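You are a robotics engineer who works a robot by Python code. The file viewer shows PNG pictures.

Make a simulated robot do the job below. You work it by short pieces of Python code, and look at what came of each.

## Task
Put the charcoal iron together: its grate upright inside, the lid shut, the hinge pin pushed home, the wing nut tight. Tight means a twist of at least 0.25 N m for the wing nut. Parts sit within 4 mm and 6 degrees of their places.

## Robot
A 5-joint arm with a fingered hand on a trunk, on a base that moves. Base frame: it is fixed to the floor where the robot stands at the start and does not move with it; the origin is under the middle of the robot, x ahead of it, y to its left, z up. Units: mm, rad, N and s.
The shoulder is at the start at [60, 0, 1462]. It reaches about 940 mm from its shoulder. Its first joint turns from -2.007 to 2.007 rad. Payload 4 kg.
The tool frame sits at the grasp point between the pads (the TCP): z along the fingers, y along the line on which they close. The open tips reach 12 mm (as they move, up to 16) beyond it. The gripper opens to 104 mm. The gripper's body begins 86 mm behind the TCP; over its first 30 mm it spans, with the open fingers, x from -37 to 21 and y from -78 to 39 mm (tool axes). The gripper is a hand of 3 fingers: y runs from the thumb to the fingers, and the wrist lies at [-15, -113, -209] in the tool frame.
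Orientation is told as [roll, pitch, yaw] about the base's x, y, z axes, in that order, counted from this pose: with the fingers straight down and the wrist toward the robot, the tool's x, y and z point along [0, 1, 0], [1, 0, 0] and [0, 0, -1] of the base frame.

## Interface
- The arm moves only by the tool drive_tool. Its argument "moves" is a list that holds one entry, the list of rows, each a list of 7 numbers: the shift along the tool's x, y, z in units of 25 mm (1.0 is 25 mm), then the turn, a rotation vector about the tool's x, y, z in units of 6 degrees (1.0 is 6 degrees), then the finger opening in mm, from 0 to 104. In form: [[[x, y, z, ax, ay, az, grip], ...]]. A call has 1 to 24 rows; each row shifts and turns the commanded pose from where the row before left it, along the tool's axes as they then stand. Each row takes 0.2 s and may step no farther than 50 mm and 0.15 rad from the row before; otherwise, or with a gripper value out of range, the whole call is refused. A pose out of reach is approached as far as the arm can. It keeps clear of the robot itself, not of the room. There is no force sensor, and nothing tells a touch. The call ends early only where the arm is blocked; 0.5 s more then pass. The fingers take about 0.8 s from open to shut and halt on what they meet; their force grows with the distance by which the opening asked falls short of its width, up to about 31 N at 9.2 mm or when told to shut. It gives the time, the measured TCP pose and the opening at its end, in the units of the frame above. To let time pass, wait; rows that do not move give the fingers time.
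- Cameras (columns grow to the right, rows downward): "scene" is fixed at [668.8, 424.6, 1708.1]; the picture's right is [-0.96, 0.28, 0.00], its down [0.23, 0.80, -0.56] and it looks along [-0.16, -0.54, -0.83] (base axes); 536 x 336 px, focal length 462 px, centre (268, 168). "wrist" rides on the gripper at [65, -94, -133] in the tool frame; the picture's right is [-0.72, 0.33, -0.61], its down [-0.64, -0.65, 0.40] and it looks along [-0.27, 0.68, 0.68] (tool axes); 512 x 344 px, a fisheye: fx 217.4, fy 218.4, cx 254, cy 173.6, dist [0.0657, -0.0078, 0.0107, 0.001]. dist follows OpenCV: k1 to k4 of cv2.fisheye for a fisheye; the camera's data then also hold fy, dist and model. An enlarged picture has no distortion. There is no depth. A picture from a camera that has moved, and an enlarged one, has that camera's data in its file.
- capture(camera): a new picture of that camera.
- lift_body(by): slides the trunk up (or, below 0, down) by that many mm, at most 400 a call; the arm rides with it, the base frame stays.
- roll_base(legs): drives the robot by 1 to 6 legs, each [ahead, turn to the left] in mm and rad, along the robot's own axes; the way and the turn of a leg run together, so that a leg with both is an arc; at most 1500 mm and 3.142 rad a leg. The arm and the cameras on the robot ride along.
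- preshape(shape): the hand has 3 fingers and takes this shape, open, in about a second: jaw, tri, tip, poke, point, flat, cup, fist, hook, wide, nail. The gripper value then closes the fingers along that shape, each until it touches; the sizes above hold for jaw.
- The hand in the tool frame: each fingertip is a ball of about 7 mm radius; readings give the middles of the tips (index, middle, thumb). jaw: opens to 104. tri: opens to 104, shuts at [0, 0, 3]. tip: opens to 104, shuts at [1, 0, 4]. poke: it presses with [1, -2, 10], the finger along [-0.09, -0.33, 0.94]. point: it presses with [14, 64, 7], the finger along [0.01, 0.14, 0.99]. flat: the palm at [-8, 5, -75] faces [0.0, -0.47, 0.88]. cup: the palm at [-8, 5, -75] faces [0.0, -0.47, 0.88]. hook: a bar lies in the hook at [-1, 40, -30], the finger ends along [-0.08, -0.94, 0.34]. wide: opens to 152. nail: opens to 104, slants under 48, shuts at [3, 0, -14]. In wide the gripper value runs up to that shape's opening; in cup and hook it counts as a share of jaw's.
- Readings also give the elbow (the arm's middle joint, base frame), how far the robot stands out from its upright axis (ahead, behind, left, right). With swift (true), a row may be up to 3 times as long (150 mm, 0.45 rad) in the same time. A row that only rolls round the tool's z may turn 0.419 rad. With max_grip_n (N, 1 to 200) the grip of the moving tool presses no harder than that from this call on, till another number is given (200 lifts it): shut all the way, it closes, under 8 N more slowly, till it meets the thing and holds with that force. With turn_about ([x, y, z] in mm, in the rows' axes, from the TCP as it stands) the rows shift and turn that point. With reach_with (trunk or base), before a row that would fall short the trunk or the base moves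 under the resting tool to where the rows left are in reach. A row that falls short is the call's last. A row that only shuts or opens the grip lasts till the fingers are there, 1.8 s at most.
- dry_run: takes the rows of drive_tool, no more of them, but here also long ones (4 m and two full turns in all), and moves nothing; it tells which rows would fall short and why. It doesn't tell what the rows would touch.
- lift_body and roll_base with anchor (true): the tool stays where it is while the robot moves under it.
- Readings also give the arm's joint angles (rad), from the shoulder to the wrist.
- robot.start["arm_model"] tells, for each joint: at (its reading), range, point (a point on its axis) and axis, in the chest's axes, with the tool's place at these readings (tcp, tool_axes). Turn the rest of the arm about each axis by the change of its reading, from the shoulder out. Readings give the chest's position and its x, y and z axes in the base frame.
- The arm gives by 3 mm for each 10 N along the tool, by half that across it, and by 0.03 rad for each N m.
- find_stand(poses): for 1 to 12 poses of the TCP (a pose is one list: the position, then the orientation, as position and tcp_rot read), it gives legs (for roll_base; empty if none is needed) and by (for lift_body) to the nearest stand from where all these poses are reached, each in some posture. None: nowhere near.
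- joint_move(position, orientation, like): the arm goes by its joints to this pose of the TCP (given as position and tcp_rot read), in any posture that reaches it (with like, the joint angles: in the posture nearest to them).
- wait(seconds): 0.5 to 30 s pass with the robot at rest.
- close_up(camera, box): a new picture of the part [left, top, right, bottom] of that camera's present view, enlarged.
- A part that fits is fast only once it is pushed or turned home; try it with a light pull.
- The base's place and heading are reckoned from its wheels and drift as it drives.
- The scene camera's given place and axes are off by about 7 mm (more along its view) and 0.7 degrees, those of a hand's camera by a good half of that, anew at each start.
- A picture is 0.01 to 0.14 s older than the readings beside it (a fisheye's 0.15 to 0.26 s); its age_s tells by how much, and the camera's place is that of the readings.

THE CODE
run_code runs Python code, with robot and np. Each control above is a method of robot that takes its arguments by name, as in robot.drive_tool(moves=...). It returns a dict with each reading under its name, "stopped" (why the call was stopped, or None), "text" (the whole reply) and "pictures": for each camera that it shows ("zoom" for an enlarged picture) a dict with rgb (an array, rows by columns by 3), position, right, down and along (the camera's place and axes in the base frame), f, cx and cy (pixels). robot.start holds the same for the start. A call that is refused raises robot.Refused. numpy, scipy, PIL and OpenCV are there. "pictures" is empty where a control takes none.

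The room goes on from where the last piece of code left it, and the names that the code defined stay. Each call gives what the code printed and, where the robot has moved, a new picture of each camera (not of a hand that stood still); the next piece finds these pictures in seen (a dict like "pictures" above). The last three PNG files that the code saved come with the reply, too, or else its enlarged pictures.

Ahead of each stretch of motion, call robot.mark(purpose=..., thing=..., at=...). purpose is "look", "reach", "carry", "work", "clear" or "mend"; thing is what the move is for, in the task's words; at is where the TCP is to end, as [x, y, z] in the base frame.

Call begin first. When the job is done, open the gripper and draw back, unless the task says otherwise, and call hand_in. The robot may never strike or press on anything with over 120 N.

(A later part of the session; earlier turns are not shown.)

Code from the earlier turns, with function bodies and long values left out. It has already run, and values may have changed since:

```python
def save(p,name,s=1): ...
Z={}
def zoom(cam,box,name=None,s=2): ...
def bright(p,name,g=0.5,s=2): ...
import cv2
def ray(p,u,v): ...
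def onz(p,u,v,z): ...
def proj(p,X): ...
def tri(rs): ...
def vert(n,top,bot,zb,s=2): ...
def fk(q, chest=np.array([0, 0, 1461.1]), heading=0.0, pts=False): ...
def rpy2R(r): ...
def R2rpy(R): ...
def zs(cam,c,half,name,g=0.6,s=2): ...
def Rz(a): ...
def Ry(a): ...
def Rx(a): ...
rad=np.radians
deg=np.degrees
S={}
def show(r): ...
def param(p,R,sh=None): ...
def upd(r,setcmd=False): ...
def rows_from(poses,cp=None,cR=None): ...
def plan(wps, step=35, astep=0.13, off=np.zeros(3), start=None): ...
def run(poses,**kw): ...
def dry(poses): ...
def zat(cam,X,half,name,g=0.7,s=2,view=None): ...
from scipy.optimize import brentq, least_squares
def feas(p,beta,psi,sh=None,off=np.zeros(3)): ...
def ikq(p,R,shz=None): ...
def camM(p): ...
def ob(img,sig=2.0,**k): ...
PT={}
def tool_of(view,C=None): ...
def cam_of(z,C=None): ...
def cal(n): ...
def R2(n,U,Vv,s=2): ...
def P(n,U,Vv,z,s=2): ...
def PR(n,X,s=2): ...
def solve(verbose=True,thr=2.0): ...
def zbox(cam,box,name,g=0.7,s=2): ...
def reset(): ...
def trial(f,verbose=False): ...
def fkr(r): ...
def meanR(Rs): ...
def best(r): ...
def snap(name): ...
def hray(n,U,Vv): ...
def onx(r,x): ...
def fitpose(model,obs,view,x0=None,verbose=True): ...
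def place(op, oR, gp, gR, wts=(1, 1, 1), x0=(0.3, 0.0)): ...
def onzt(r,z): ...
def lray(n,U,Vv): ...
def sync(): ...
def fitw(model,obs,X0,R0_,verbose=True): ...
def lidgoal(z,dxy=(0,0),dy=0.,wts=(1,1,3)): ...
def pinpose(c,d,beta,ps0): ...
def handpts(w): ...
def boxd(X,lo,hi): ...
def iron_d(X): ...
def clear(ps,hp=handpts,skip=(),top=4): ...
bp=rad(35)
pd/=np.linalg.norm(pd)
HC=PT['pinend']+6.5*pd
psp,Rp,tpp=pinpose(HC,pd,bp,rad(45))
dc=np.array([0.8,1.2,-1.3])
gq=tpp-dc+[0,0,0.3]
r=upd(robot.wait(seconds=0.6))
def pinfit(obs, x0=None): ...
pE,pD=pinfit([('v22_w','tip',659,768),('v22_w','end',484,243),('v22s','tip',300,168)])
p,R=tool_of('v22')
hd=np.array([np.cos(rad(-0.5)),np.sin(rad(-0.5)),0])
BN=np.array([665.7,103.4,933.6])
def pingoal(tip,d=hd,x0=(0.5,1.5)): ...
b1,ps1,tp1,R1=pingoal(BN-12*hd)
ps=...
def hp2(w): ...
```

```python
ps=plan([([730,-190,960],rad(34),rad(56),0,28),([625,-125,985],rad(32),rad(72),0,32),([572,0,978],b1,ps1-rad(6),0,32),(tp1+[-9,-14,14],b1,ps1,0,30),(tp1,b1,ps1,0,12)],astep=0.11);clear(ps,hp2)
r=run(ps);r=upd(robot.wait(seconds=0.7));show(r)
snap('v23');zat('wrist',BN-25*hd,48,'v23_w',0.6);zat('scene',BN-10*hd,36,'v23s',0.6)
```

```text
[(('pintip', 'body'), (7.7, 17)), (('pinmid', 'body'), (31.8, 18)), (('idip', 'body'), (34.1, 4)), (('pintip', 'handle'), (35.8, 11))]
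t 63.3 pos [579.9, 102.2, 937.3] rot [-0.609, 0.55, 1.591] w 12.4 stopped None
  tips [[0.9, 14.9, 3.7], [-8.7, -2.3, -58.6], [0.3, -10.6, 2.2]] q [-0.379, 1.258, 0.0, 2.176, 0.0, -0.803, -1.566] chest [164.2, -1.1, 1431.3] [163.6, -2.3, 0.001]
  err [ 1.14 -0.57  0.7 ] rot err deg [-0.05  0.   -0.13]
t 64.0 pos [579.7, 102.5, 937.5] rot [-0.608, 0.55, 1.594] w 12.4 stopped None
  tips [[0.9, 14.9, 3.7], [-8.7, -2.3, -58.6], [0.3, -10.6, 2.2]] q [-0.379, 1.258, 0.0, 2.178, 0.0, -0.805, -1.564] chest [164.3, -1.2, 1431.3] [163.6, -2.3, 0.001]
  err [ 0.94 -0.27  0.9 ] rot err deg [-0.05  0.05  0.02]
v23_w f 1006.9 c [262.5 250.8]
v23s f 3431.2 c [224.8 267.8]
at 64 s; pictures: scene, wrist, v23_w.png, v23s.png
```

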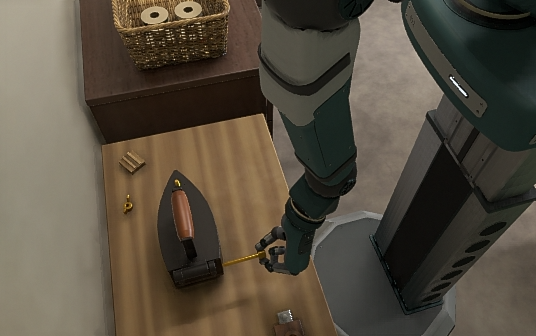

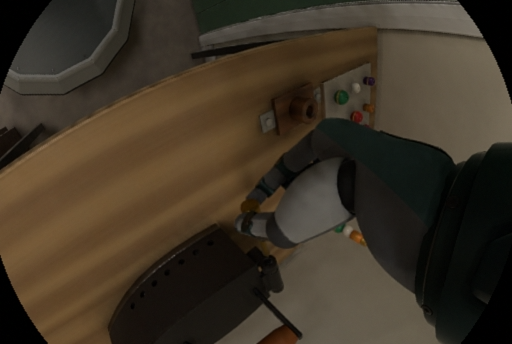

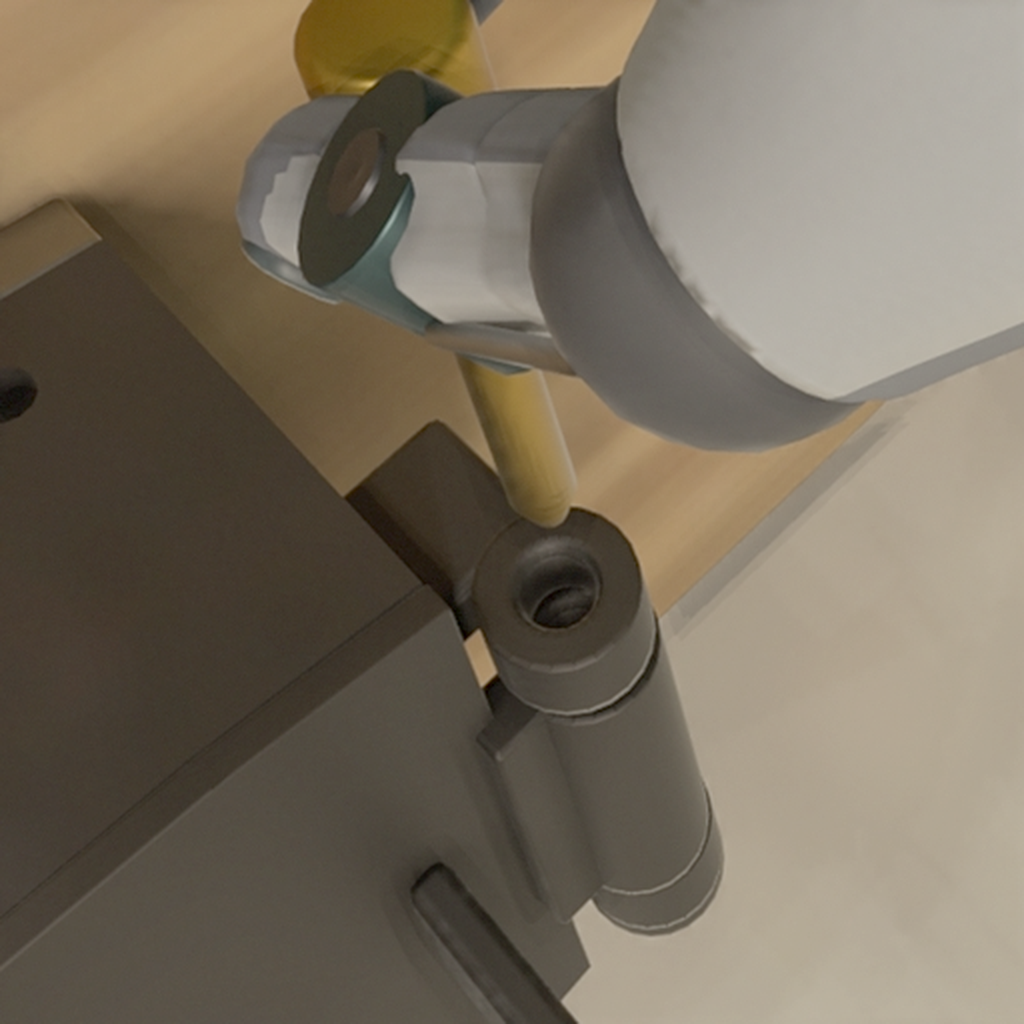

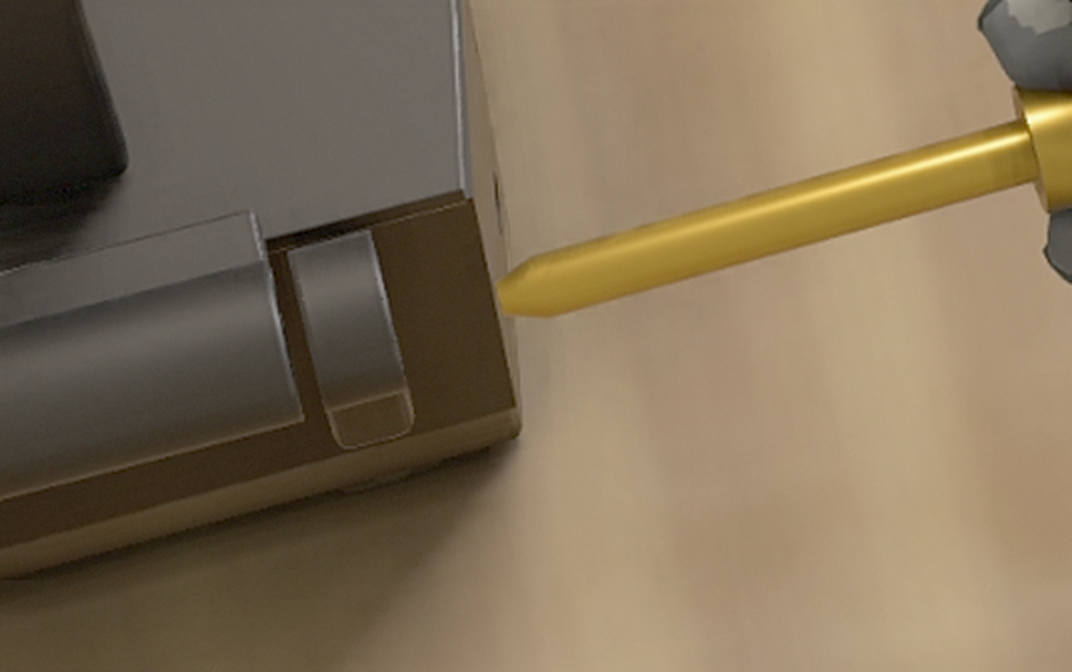

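```python
ob('v23_w',2,boreN=(557,584));ob('v23s',2,boreN=(390,310),rearR=(470,199));solve(['bore','rear'],thr=3)
tipX,e=tri([R2('v23_w',549,510),R2('v23s',499,299)]);print('tip',tipX,e,'tip-bore',tipX-PT['boreN'])
def res(x):
    E=x[:3];d=x[3:]/np.linalg.norm(x[3:])
    return np.r_[np.linalg.norm(x[3:])-1,PR('v23_w',E+79.5*d)[0]-[549,510],PR('v23s',E+79.5*d)[0]-[499,299],PR('v23_w',E)[0]-[385,26],PR('v23s',E+14*d)[0]-[1028,152]]
s=least_squares(res,np.r_[tipX-79.5*hd,hd]);E=s.x[:3];d=s.x[3:]/np.linalg.norm(s.x[3:]);print(E,d,s.fun.round(1))
ha=PT['boreF']-PT['boreN'];print('hinge axis',ha/np.linalg.norm(ha))
p,R=tool_of('v23');print('in tool',R.T@(E-p),R.T@d,p-S['cp'])
```

```text
rms 0.6 scene [-2.4  8.2  1.2 -0.5  1.7 -5.5] [1.  0.9 1.2 1.4 1.1 1. ] wrist [ 1.1 -3.5  2.  -4.9 -2.4 10.3] [0.3 0.3 0.5 1.4 1.3 1.3]
  v0 [ 0.1  0.2 -0.2 -0.3  0.  -0.2]
  v1 [ 0.5 -0.1  0.1 -3.  -1.2 -8.2]
  v10 [ 0.2 -0.1  0.1 -0.   0.   0.9]
  v11 [-0.1 -0.2  0.3  0.6 -0.4  0.2]
  v12 [ 0.1 -0.  -0.1  0.1  0.1 -0.1]
  v13 [-0.6  0.1 -0.1  0.   0.6  0.4]
  v19 [-0.4 -0.1 -0.1  0.9  0.2 -0.4]
  v2 [-0.  -0.4 -0.1  0.8  0.6  1.6]
  v20 [ 0.  -0.2  0.3 -0.5 -0.2 -0.4]
  v22 [-0.5  0.1 -0.5  0.9  0.9  0.6]
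  v23 [-0.2  0.6 -0.2  0.   0.2  0.5]
  v4 [ 0.1 -0.2 -0.1 -0.8 -0.3  0.2]
  v5 [ 0.3 -0.3  0.2  0.5  0.1 -0.4]
  v6 [-0.1 -0.1  0.1  0.2 -0.1  0.1]
  v7 [-0.2  0.2  0.1  0.  -0.4 -0.4]
  v8 [ 0.8  0.6  0.3 -0.2  0.2 -0.4]
  v9 [ 0.1  0.1 -0.  -0.1  0.2  0. ]
  big z_hinge rinL [-6.3  0.3]
  big z_hinge rinR [-0.6 -6.6]
  big v8_grate rinR [-6.3 -4.5]
  big v1_nose wingF [6.7 0.4]
  big v23s rearR [ 6.7 -3.3]
boreF [723.8 102.6 934.2] [0.5 0.5 0.6]
boreN [665.9 103.2 934.1] [0.3 0.3 0.5]
rearL [746.5  89.2 929.9] [0.3 0.3 0.6]
rearR [652.8  89.7 929.7] [0.3 0.3 0.5]
tip [653.3   105.202 933.934] [0.05, 0.05] tip-bore [-12.563   2.018  -0.2  ]
[573.782 105.107 935.13 ] [ 1.     0.001 -0.015] [ 0.  -0.1  0.3  0.5  0.4  0.2 -0.6 -1.  -0.7]
hinge axis [ 1.    -0.011  0.   ]
in tool [ 4.971  2.183 -2.279] [-0.806 -0.01   0.591] [0.435 1.105 0.503]
at 64 s; pictures: none, as the robot has not moved
```

```python
pE,pD=R.T@(E-p),R.T@d;dcp=p-S['cp'];BN=PT['boreN'].copy();hd=np.array([np.cos(rad(-0.6)),np.sin(rad(-0.6)),0])
def pinwp(dx,st,extra=np.zeros(3),g=0):
    b_,ps_,tp_,R_=pingoal(BN+dx*hd-dcp+extra,hd);return (tp_,b_,ps_,g,st)
ps=plan([pinwp(-6,4),pinwp(1,3.6)])
r=run(ps);r=upd(robot.wait(seconds=0.5))
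snap('v24');zat('wrist',BN-10*hd,28,'v24_w',0.6);zat('scene',BN-10*hd,36,'v24s',0.6)
```

```text
t 65.0 pos [593.5, 102.7, 935.1] rot [-0.623, 0.545, 1.573] w 12.3 stopped None
  tips [[-0.7, 12.5, 3.2], [-8.7, -2.3, -58.6], [0.9, -11.5, 3.3]] q [-0.365, 1.262, 0.0, 2.143, 0.0, -0.785, -1.564] chest [164.4, -1.2, 1431.3] [163.6, -2.3, 0.001]
  err [ 1.2   1.1  -0.58] rot err deg [ 0.06  0.17 -0.08]
v24_w f 1754.5 c [262.9 253. ]
v24s f 3431.2 c [224.7 267.6]
at 66 s; pictures: scene, wrist, v24_w.png, v24s.png
```

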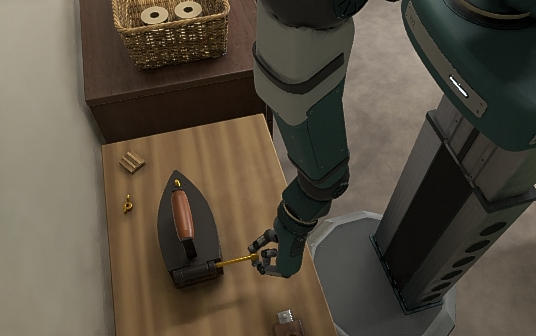

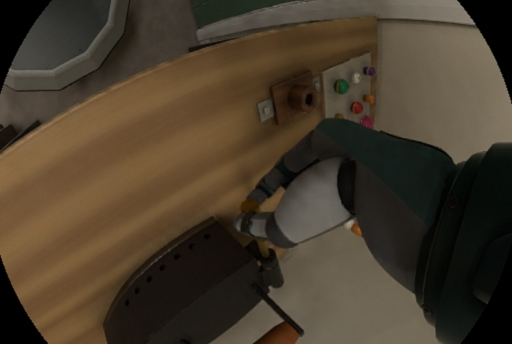

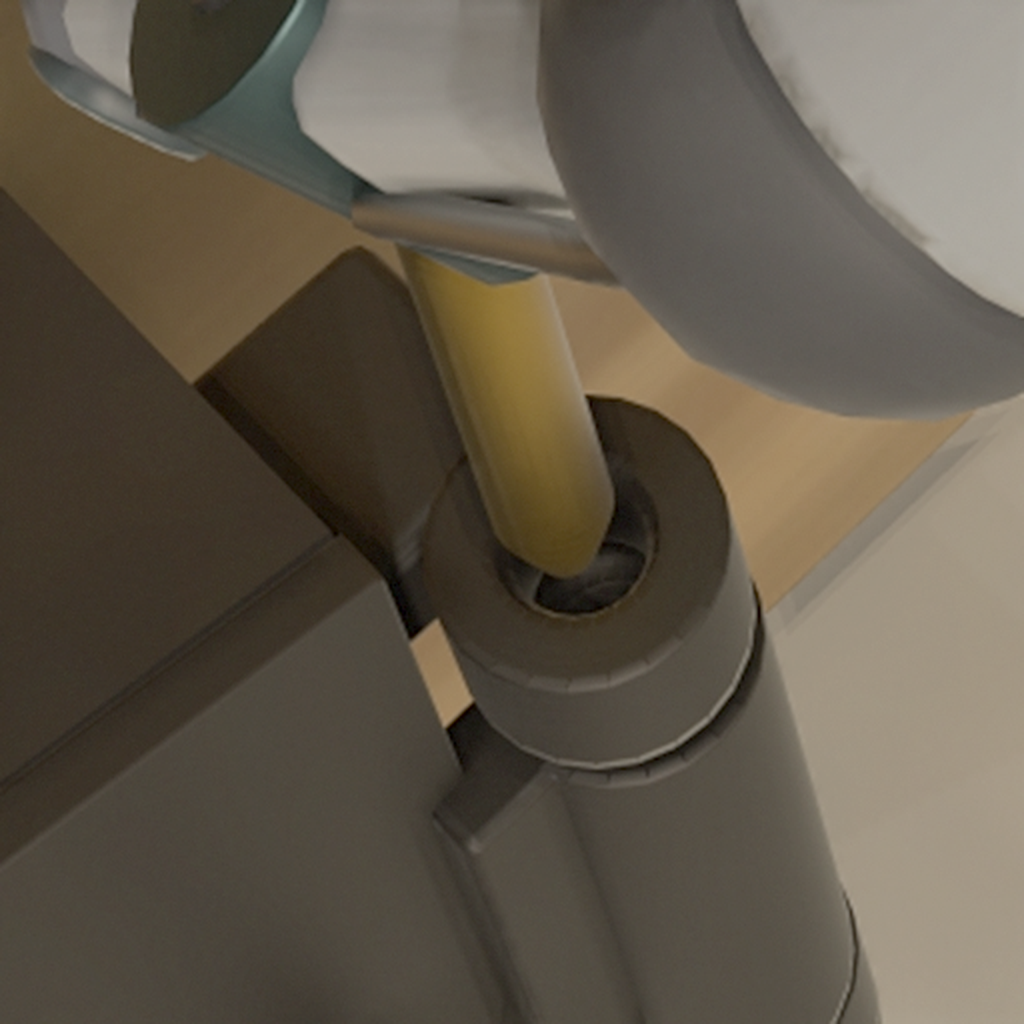

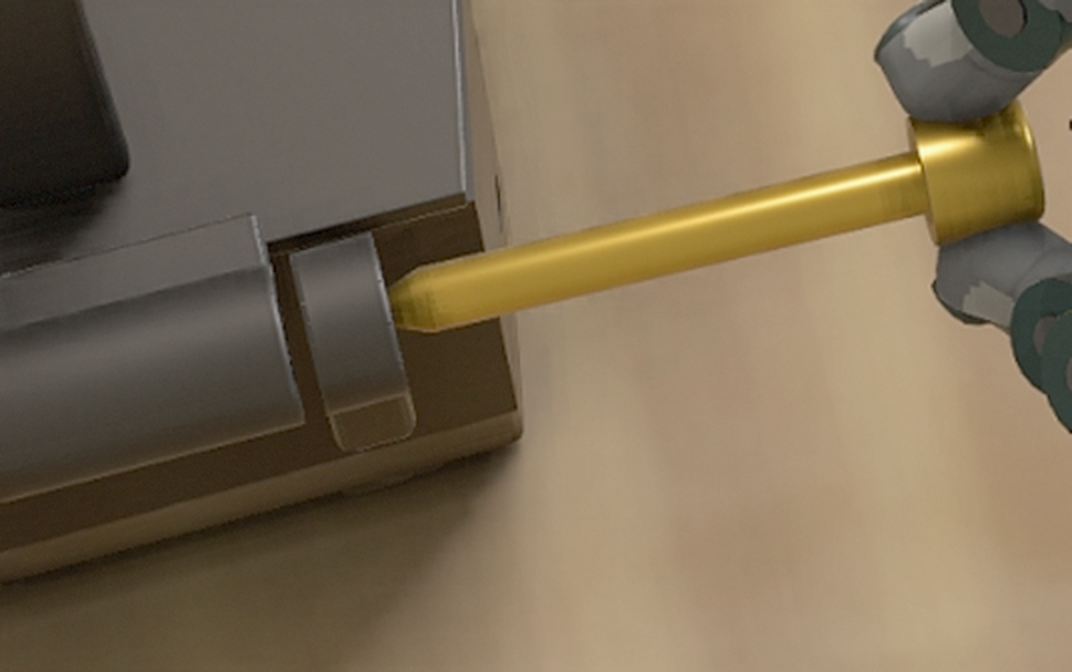

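```python
robot.mark(purpose='work',thing='hinge pin',at=[658,102,936])
ex=np.array([-0.7,0.6,0.5])
ps=plan([pinwp(6,2.6,ex),pinwp(22,4.1,ex),pinwp(50,7.1,ex)])
r=run(ps);r=upd(robot.wait(seconds=0.5))
snap('v25');zat('wrist',BN-10*hd,40,'v25_w',0.6);zat('scene',BN+15*hd,45,'v25s',0.6)
print(PR('v25s',PT['rearL']),PR('v25s',PT['rearR']))
```

```text
t 68.1 pos [643.1, 103.4, 935.0] rot [-0.623, 0.569, 1.574] w 12.2 stopped None
  tips [[-0.7, 12.5, 3.2], [-8.7, -2.3, -58.6], [0.6, -11.3, 3.0]] q [-0.326, 1.25, 0.0, 2.021, 0.0, -0.644, -1.609] chest [164.2, -1.3, 1431.3] [163.6, -2.3, 0.001]
  err [ 2.5   1.66 -1.21] rot err deg [ 0.04  0.15 -0.02]
v25_w f 1308.4 c [252.5 224.5]
v25s f 2748.9 c [210.8 271.2]
[[ 39.55  346.198]] [[655.415 183.174]]
at 69 s; pictures: scene, wrist, v25_w.png, v25s.png
```

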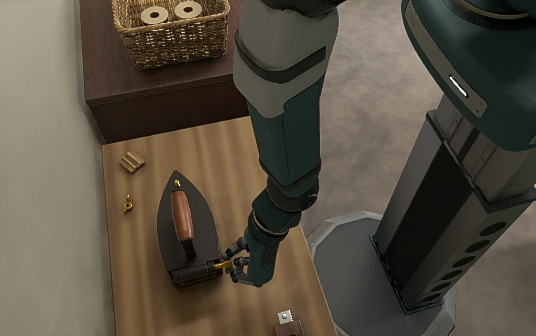

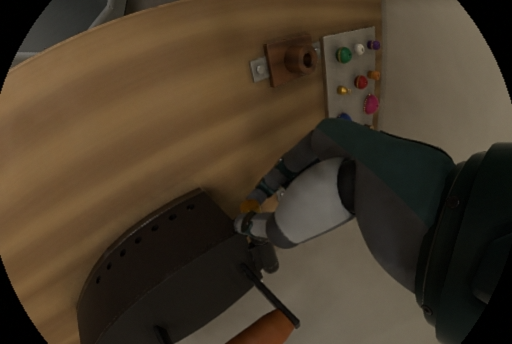

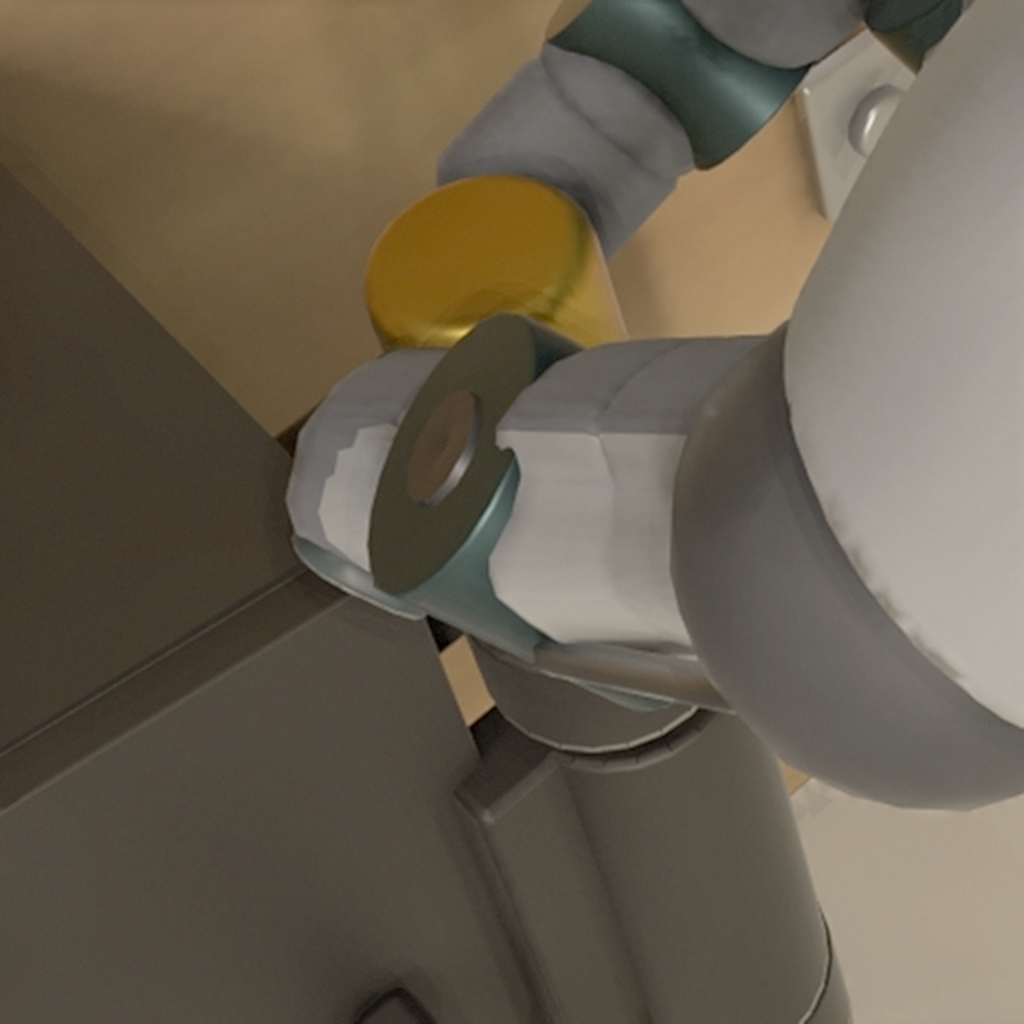

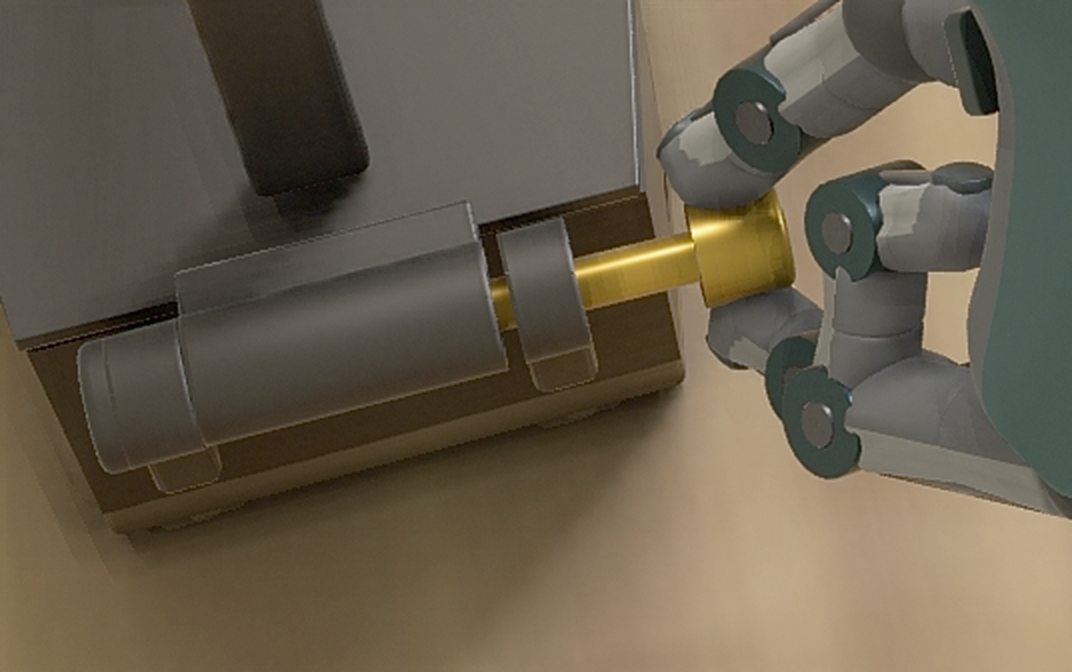

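```python
zat('scene',[700,-85,940],26,'v25s2',0.6);zat('scene',[700,85,920],45,'v25s3',0.5)
print(P('v25s',27,350,929.8),P('v25s',644,192,929.8),PT['rearL'],PT['rearR'])
print('head faces',P('v25s',697,256,934),P('v25s',785,240,934),'knuckle face',P('v25s',577,283,934))
```

```text
v25s2 f 4757.3 c [180.8 184.9]
v25s3 f 2748.9 c [199.1 267.8]
[748.376  89.26  929.8  ] [654.793  90.639 929.8  ] [746.48   89.237 929.89 ] [652.813  89.691 929.697]
head faces [649.566 104.65  934.   ] [636.355 105.886 934.   ] knuckle face [667.684 103.767 934.   ]
at 69 s; pictures: v25s2.png, v25s3.png
```

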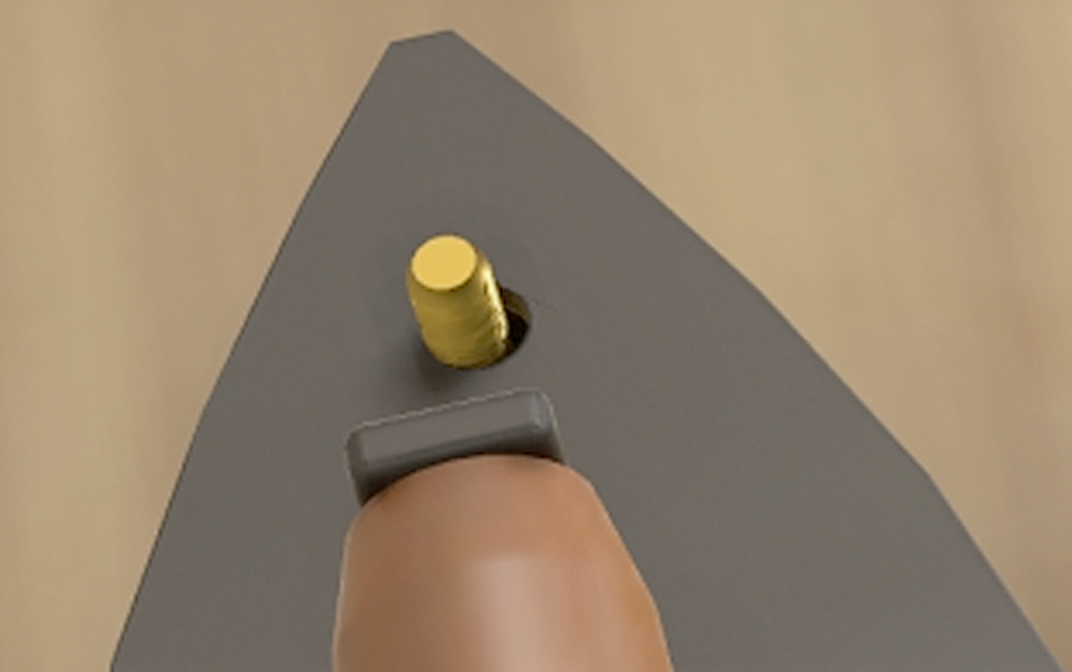

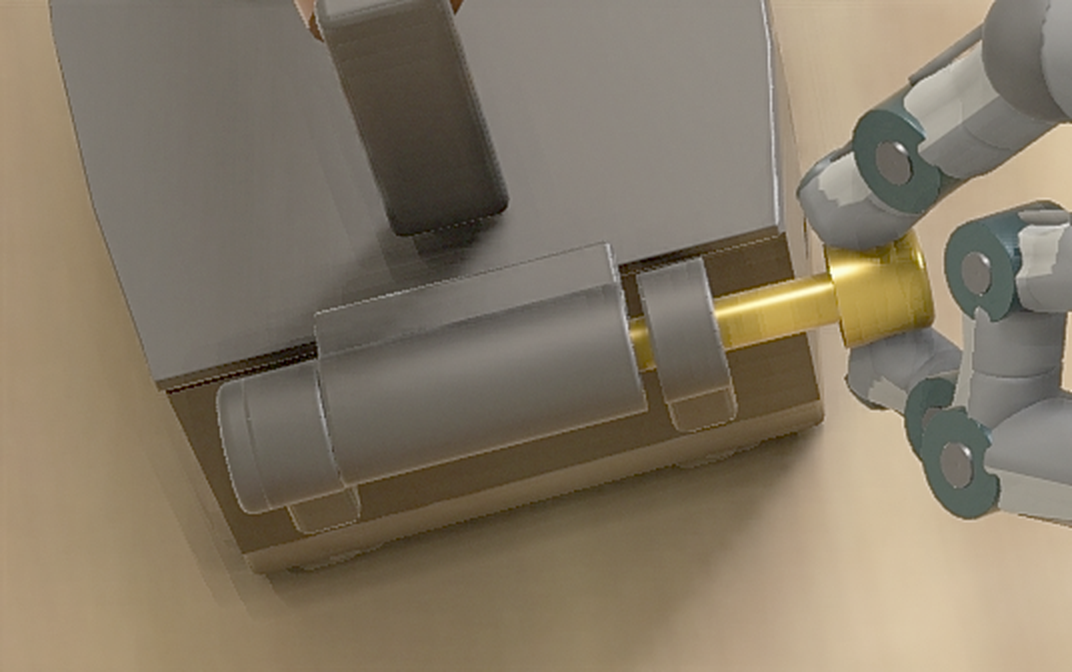

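```python
print('stud',P('v25s2',444,263,945.8))
p,R=tool_of('v25');dcp=p-S['cp'];b_,ps_,_,_=param(S['cp'],S['cR']);c0=S['cp'].copy()
hd=np.array([np.cos(rad(-1.1)),np.sin(rad(-1.1)),0]);BN=np.array([667.7,103.9,934.1])
NEST=np.array([0.3,0,3.5])
def nestwp(x,g,st):
    tgt=BN+x*hd-dcp;R_=feas(tgt,b_,ps_,off=NEST);return (tgt-R_@NEST,b_,ps_,g,st)
print('nest now',(p+R@NEST-BN))
ps=[(S['cp'].copy(),S['cR'].copy(),24)];S['g']=24
ps+=plan([nestwp(-43,24,10)])
ps+=[(ps[-1][0],ps[-1][1],0)]
r=run(ps)
ps=plan([nestwp(-27,0,5.5),nestwp(-21,0,2)])
r=run(ps);r=upd(robot.wait(seconds=0.5));show(r)
snap('v26');zat('scene',[690,95,925],45,'v26s',0.5)
```

```text
stud [700.179 -84.965 945.8  ]
nest now [-23.645  -2.047  -1.837]
t 71.9 pos [622.7, 105.1, 937.0] rot [-0.623, 0.558, 1.572] w 0.0 stopped None
  tips [[1.0, 5.5, 3.7], [-8.9, -3.4, -46.6], [0.4, -6.7, 2.7]] q [-0.346, 1.244, 0.0, 2.077, 0.0, -0.7, -1.59] chest [164.3, -1.2, 1431.3] [163.6, -2.3, 0.001]
  err [ 1.46  0.52 -1.06] rot err deg [ 0.1  -0.02 -0.29]
t 73.5 pos [643.4, 105.4, 937.6] rot [-0.625, 0.567, 1.568] w 0.0 stopped None
  tips [[1.9, 4.8, 3.3], [-8.9, -1.8, -58.2], [-1.0, -2.1, 3.0]] q [-0.33, 1.241, 0.0, 2.023, 0.0, -0.639, -1.602] chest [163.8, -1.1, 1431.3] [163.6, -2.3, 0.001]
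  err [ 0.16  1.22 -0.44] rot err deg [ 0.06  0.04 -0.33]
t 74.0 pos [643.0, 104.6, 937.5] rot [-0.627, 0.565, 1.57] w 0.0 stopped None
  tips [[1.9, 4.8, 3.3], [-8.9, -1.8, -58.2], [-1.8, -2.1, 2.1]] q [-0.33, 1.241, 0.0, 2.021, 0.0, -0.639, -1.602] chest [164.1, -1.2, 1431.3] [163.6, -2.3, 0.001]
  err [-0.24  0.42 -0.54] rot err deg [ 0.17 -0.05 -0.15]
v26s f 2744.9 c [205.4 270.4]
at 74 s; pictures: scene, wrist, v26s.png
```

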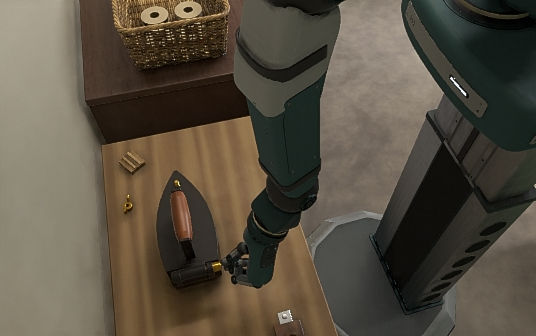

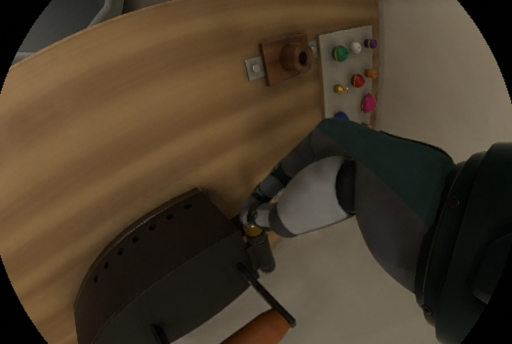

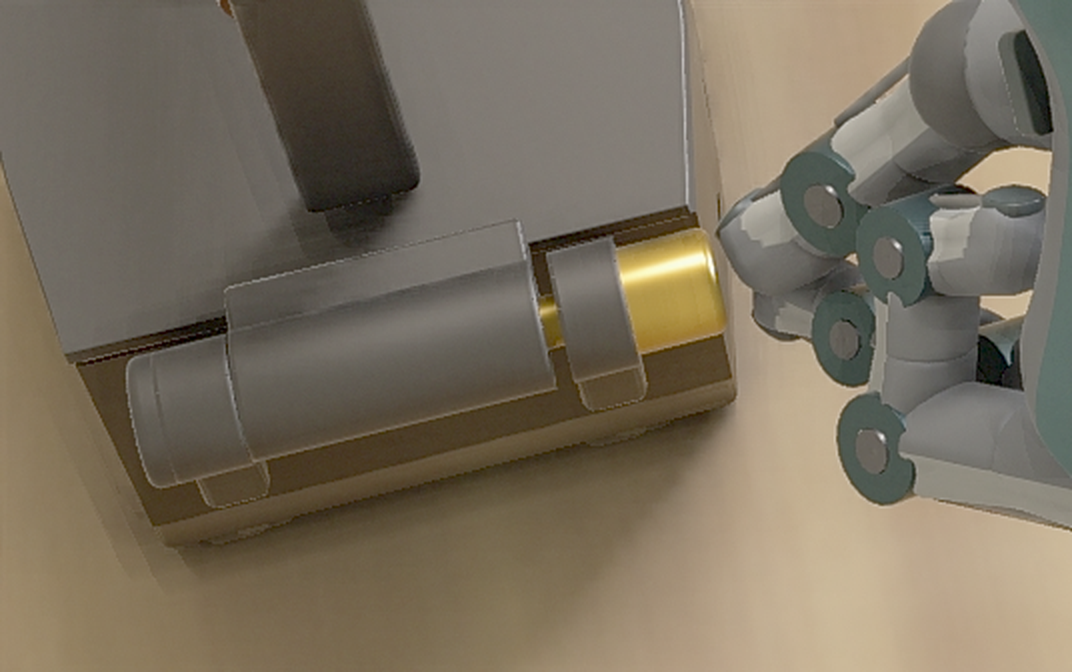

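```python
print(P('v26s',76,364,929.8),P('v26s',697,213,929.8))
print('head end',P('v26s',718,280,934),'knuckle face',P('v26s',627,305,934))
zat('scene',[660,104,934],16,'v26s2',0.6);zat('wrist',[662,104,934],25,'v26_w',0.6)
```

```text
[750.752  89.214 929.8  ] [656.786  91.865 929.8  ]
head end [656.224 104.981 934.   ] knuckle face [670.113 105.005 934.   ]
v26s2 f 7385.2 c [222.5 268.6]
v26_w f 1910.0 c [250.9 225.8]
at 74 s; pictures: v26s2.png, v26_w.png
```

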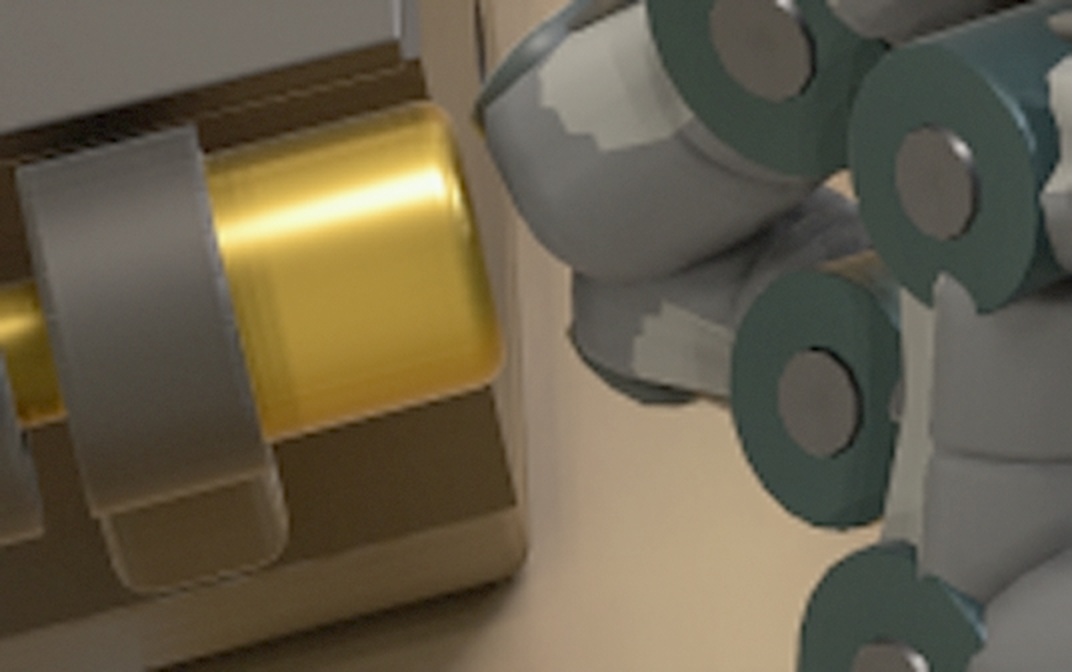

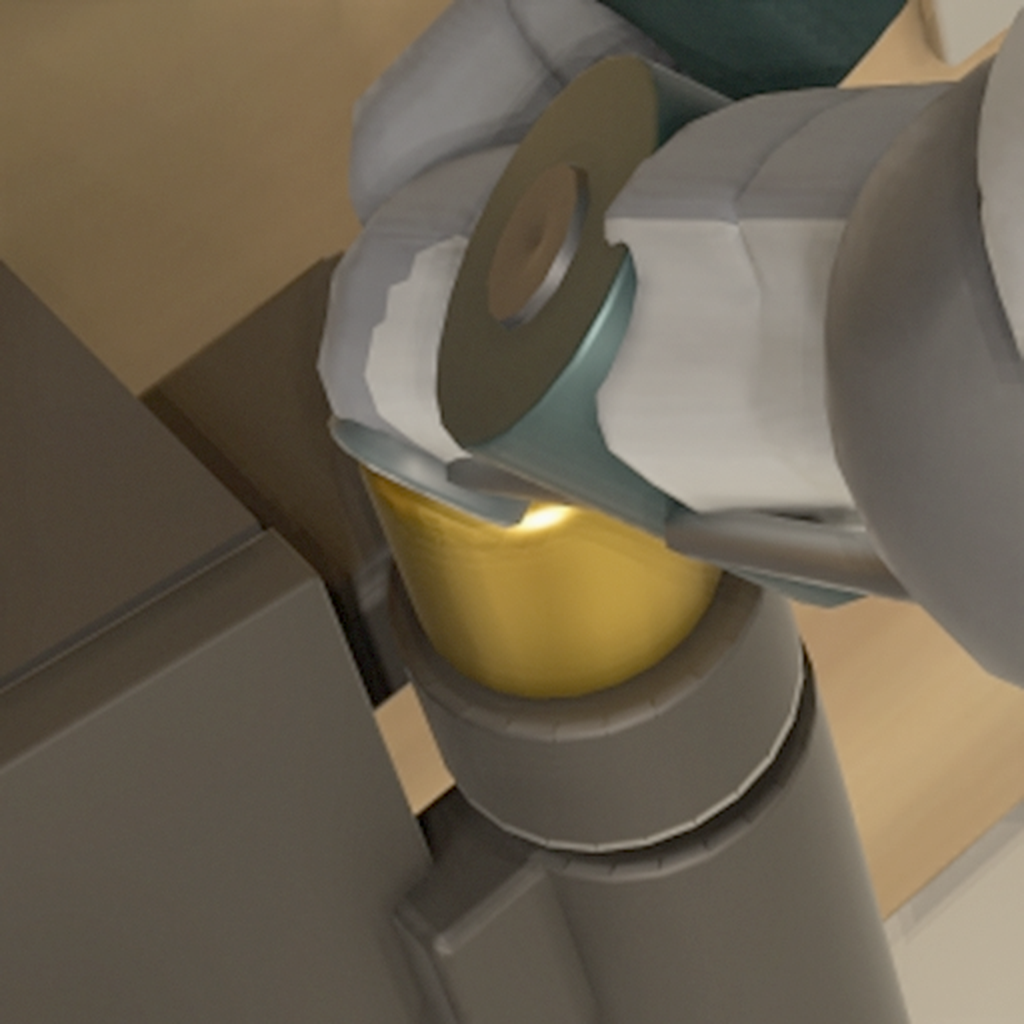

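```python
p,R=tool_of('v26');dcp=np.array([0.9,0.9,-0.7]);b_,ps_,_,_=param(S['cp'],S['cR'])
hd=np.array([np.cos(rad(-1.7)),np.sin(rad(-1.7)),0]);BN=np.array([670.1,104.6,934.3])
ps=plan([nestwp(-23,27,10)]);ps+=[(ps[-1][0],ps[-1][1],27)];S['g']=27
ps+=plan([nestwp(-9.5,27,7)],start=(ps[-1][0],b_,ps_,27))
r=run(ps)
r=run([(S['cp'].copy(),S['cR'].copy(),0)],max_grip_n=2);r=upd(robot.wait(seconds=0.6));show(r)
snap('v27');zat('scene',[690,95,925],45,'v27s',0.5)
```

```text
t 75.3 pos [658.6, 106.0, 936.2] rot [-0.627, 0.569, 1.567] w 25.8 stopped None
  tips [[-0.4, 21.0, 4.7], [-7.9, -3.8, -46.4], [0.1, -21.0, 2.3]] q [-0.321, 1.244, 0.0, 1.979, 0.0, -0.599, -1.611] chest [164.3, -1.3, 1431.3] [163.6, -2.3, 0.001]
  err [ 0.71  0.39 -1.33] rot err deg [ 0.14  0.03 -0.27]
t 76.4 pos [658.7, 106.4, 935.9] rot [-0.627, 0.569, 1.567] w 13.3 stopped None
  tips [[1.9, 12.1, 3.9], [-7.7, -4.2, -49.4], [-0.4, -16.7, 3.2]] q [-0.323, 1.246, 0.0, 1.977, 0.0, -0.6, -1.611] chest [164.4, -1.2, 1431.3] [163.6, -2.3, 0.001]
  err [ 0.81  0.79 -1.63] rot err deg [ 0.14  0.03 -0.27]
t 77.0 pos [658.7, 106.4, 935.9] rot [-0.627, 0.569, 1.567] w 13.4 stopped None
  tips [[1.9, 12.1, 3.9], [-7.7, -4.2, -49.4], [-0.4, -16.7, 3.2]] q [-0.323, 1.246, 0.0, 1.977, 0.0, -0.6, -1.611] chest [164.3, -1.2, 1431.3] [163.6, -2.3, 0.001]
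  err [ 0.81  0.79 -1.63] rot err deg [ 0.14  0.03 -0.27]
v27s f 2744.9 c [205.4 270.4]
at 77 s; pictures: scene, wrist, v27s.png
```

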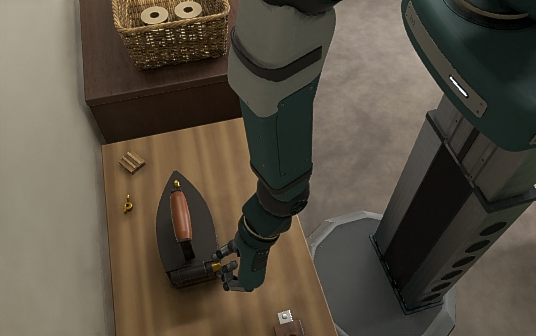

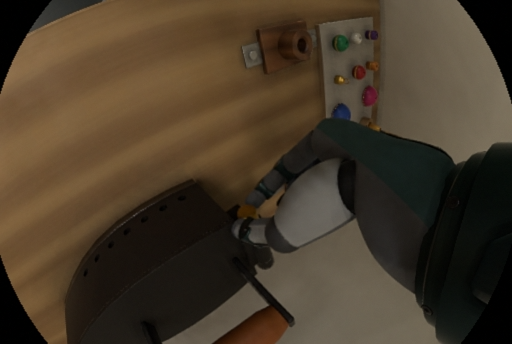

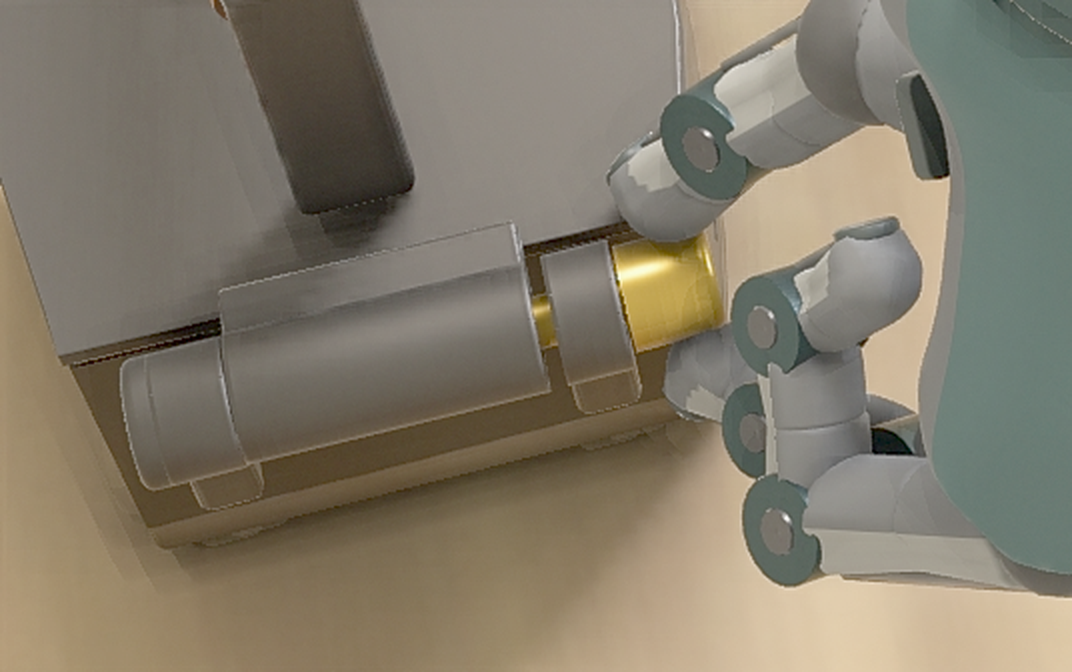

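```python
ps=plan([(S['cp']-7*hd,b_,ps_,0,2.4)])
r=run(ps);r=upd(robot.wait(seconds=0.5));show(r)
snap('v28');zat('scene',[690,95,925],45,'v28s',0.5)
```

```text
t 78.0 pos [650.6, 106.0, 937.5] rot [-0.628, 0.567, 1.569] w 13.4 stopped None
  tips [[1.9, 12.1, 3.9], [-7.7, -4.2, -49.4], [-0.4, -16.7, 3.2]] q [-0.328, 1.246, 0.0, 1.997, 0.0, -0.62, -1.606] chest [164.3, -1.2, 1431.3] [163.6, -2.3, 0.001]
  err [-0.29  0.18 -0.03] rot err deg [ 0.11 -0.07 -0.17]
t 78.5 pos [650.8, 106.1, 937.7] rot [-0.628, 0.567, 1.569] w 9.9 stopped None
  tips [[-0.5, 12.8, 3.8], [-8.2, -3.3, -50.5], [0.5, -15.4, 2.8]] q [-0.328, 1.246, 0.0, 1.997, 0.0, -0.62, -1.606] chest [164.3, -1.2, 1431.3] [163.6, -2.3, 0.001]
  err [-0.09  0.28  0.17] rot err deg [ 0.11 -0.07 -0.17]
v28s f 2744.9 c [205.4 270.4]
at 79 s; pictures: scene, wrist, v28s.png
```

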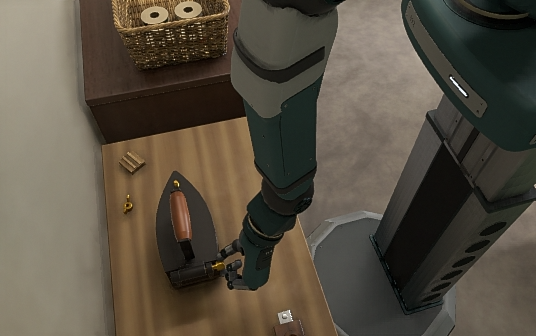

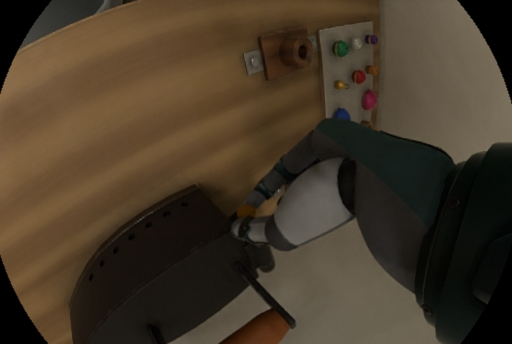

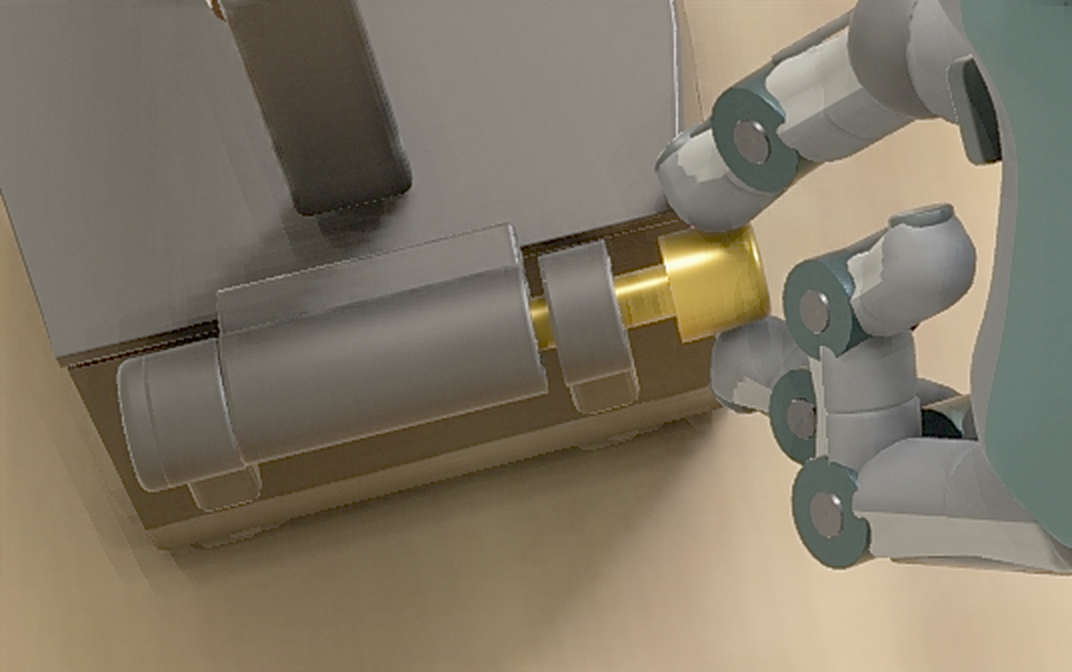

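```python
def bodypose(name,show_=False):
    z=zs('scene',(196,272),(36,22.5),name,0.5) if show_ else robot.close_up(camera='scene',box=[160,250,232,295])['pictures']['zoom']
    z['cam']='scene';z['view']=None;Z[name]=z;return z
def shift(a,b,box):
    x0,y0,x1,y1=box;A=a['rgb'][y0:y1,x0:x1].mean(2).astype(np.float32);B=b['rgb'][y0:y1,x0:x1].mean(2).astype(np.float32)
    w=cv2.createHanningWindow(A.shape[::-1],cv2.CV_32F);return np.round(cv2.phaseCorrelate(A,B,w)[0],2)
a=bodypose('ta')
for i in range(2):
    r=upd(robot.wait(seconds=1.5));b=bodypose('tb');print(r['time'],r['width'],r['fingertips'],shift(a,b,(40,120,220,300)),'px; 3.9 px per mm')
snap('v29');zat('scene',[690,95,925],45,'v29s',0.5);zat('scene',[700,-85,940],26,'v29s2',0.6)
```

```text
80.0 9.9 [[-0.5, 12.8, 3.8], [-8.2, -3.3, -50.5], [0.5, -15.4, 2.8]] [-1.72  0.64] px; 3.9 px per mm
81.5 9.9 [[-0.5, 12.8, 3.8], [-8.2, -3.3, -50.5], [0.5, -15.4, 2.8]] [-3.33  2.05] px; 3.9 px per mm
v29s f 2744.9 c [205.4 270.4]
v29s2 f 4757.3 c [180.8 184.9]
at 82 s; pictures: scene, wrist, v29s.png, v29s2.png
```

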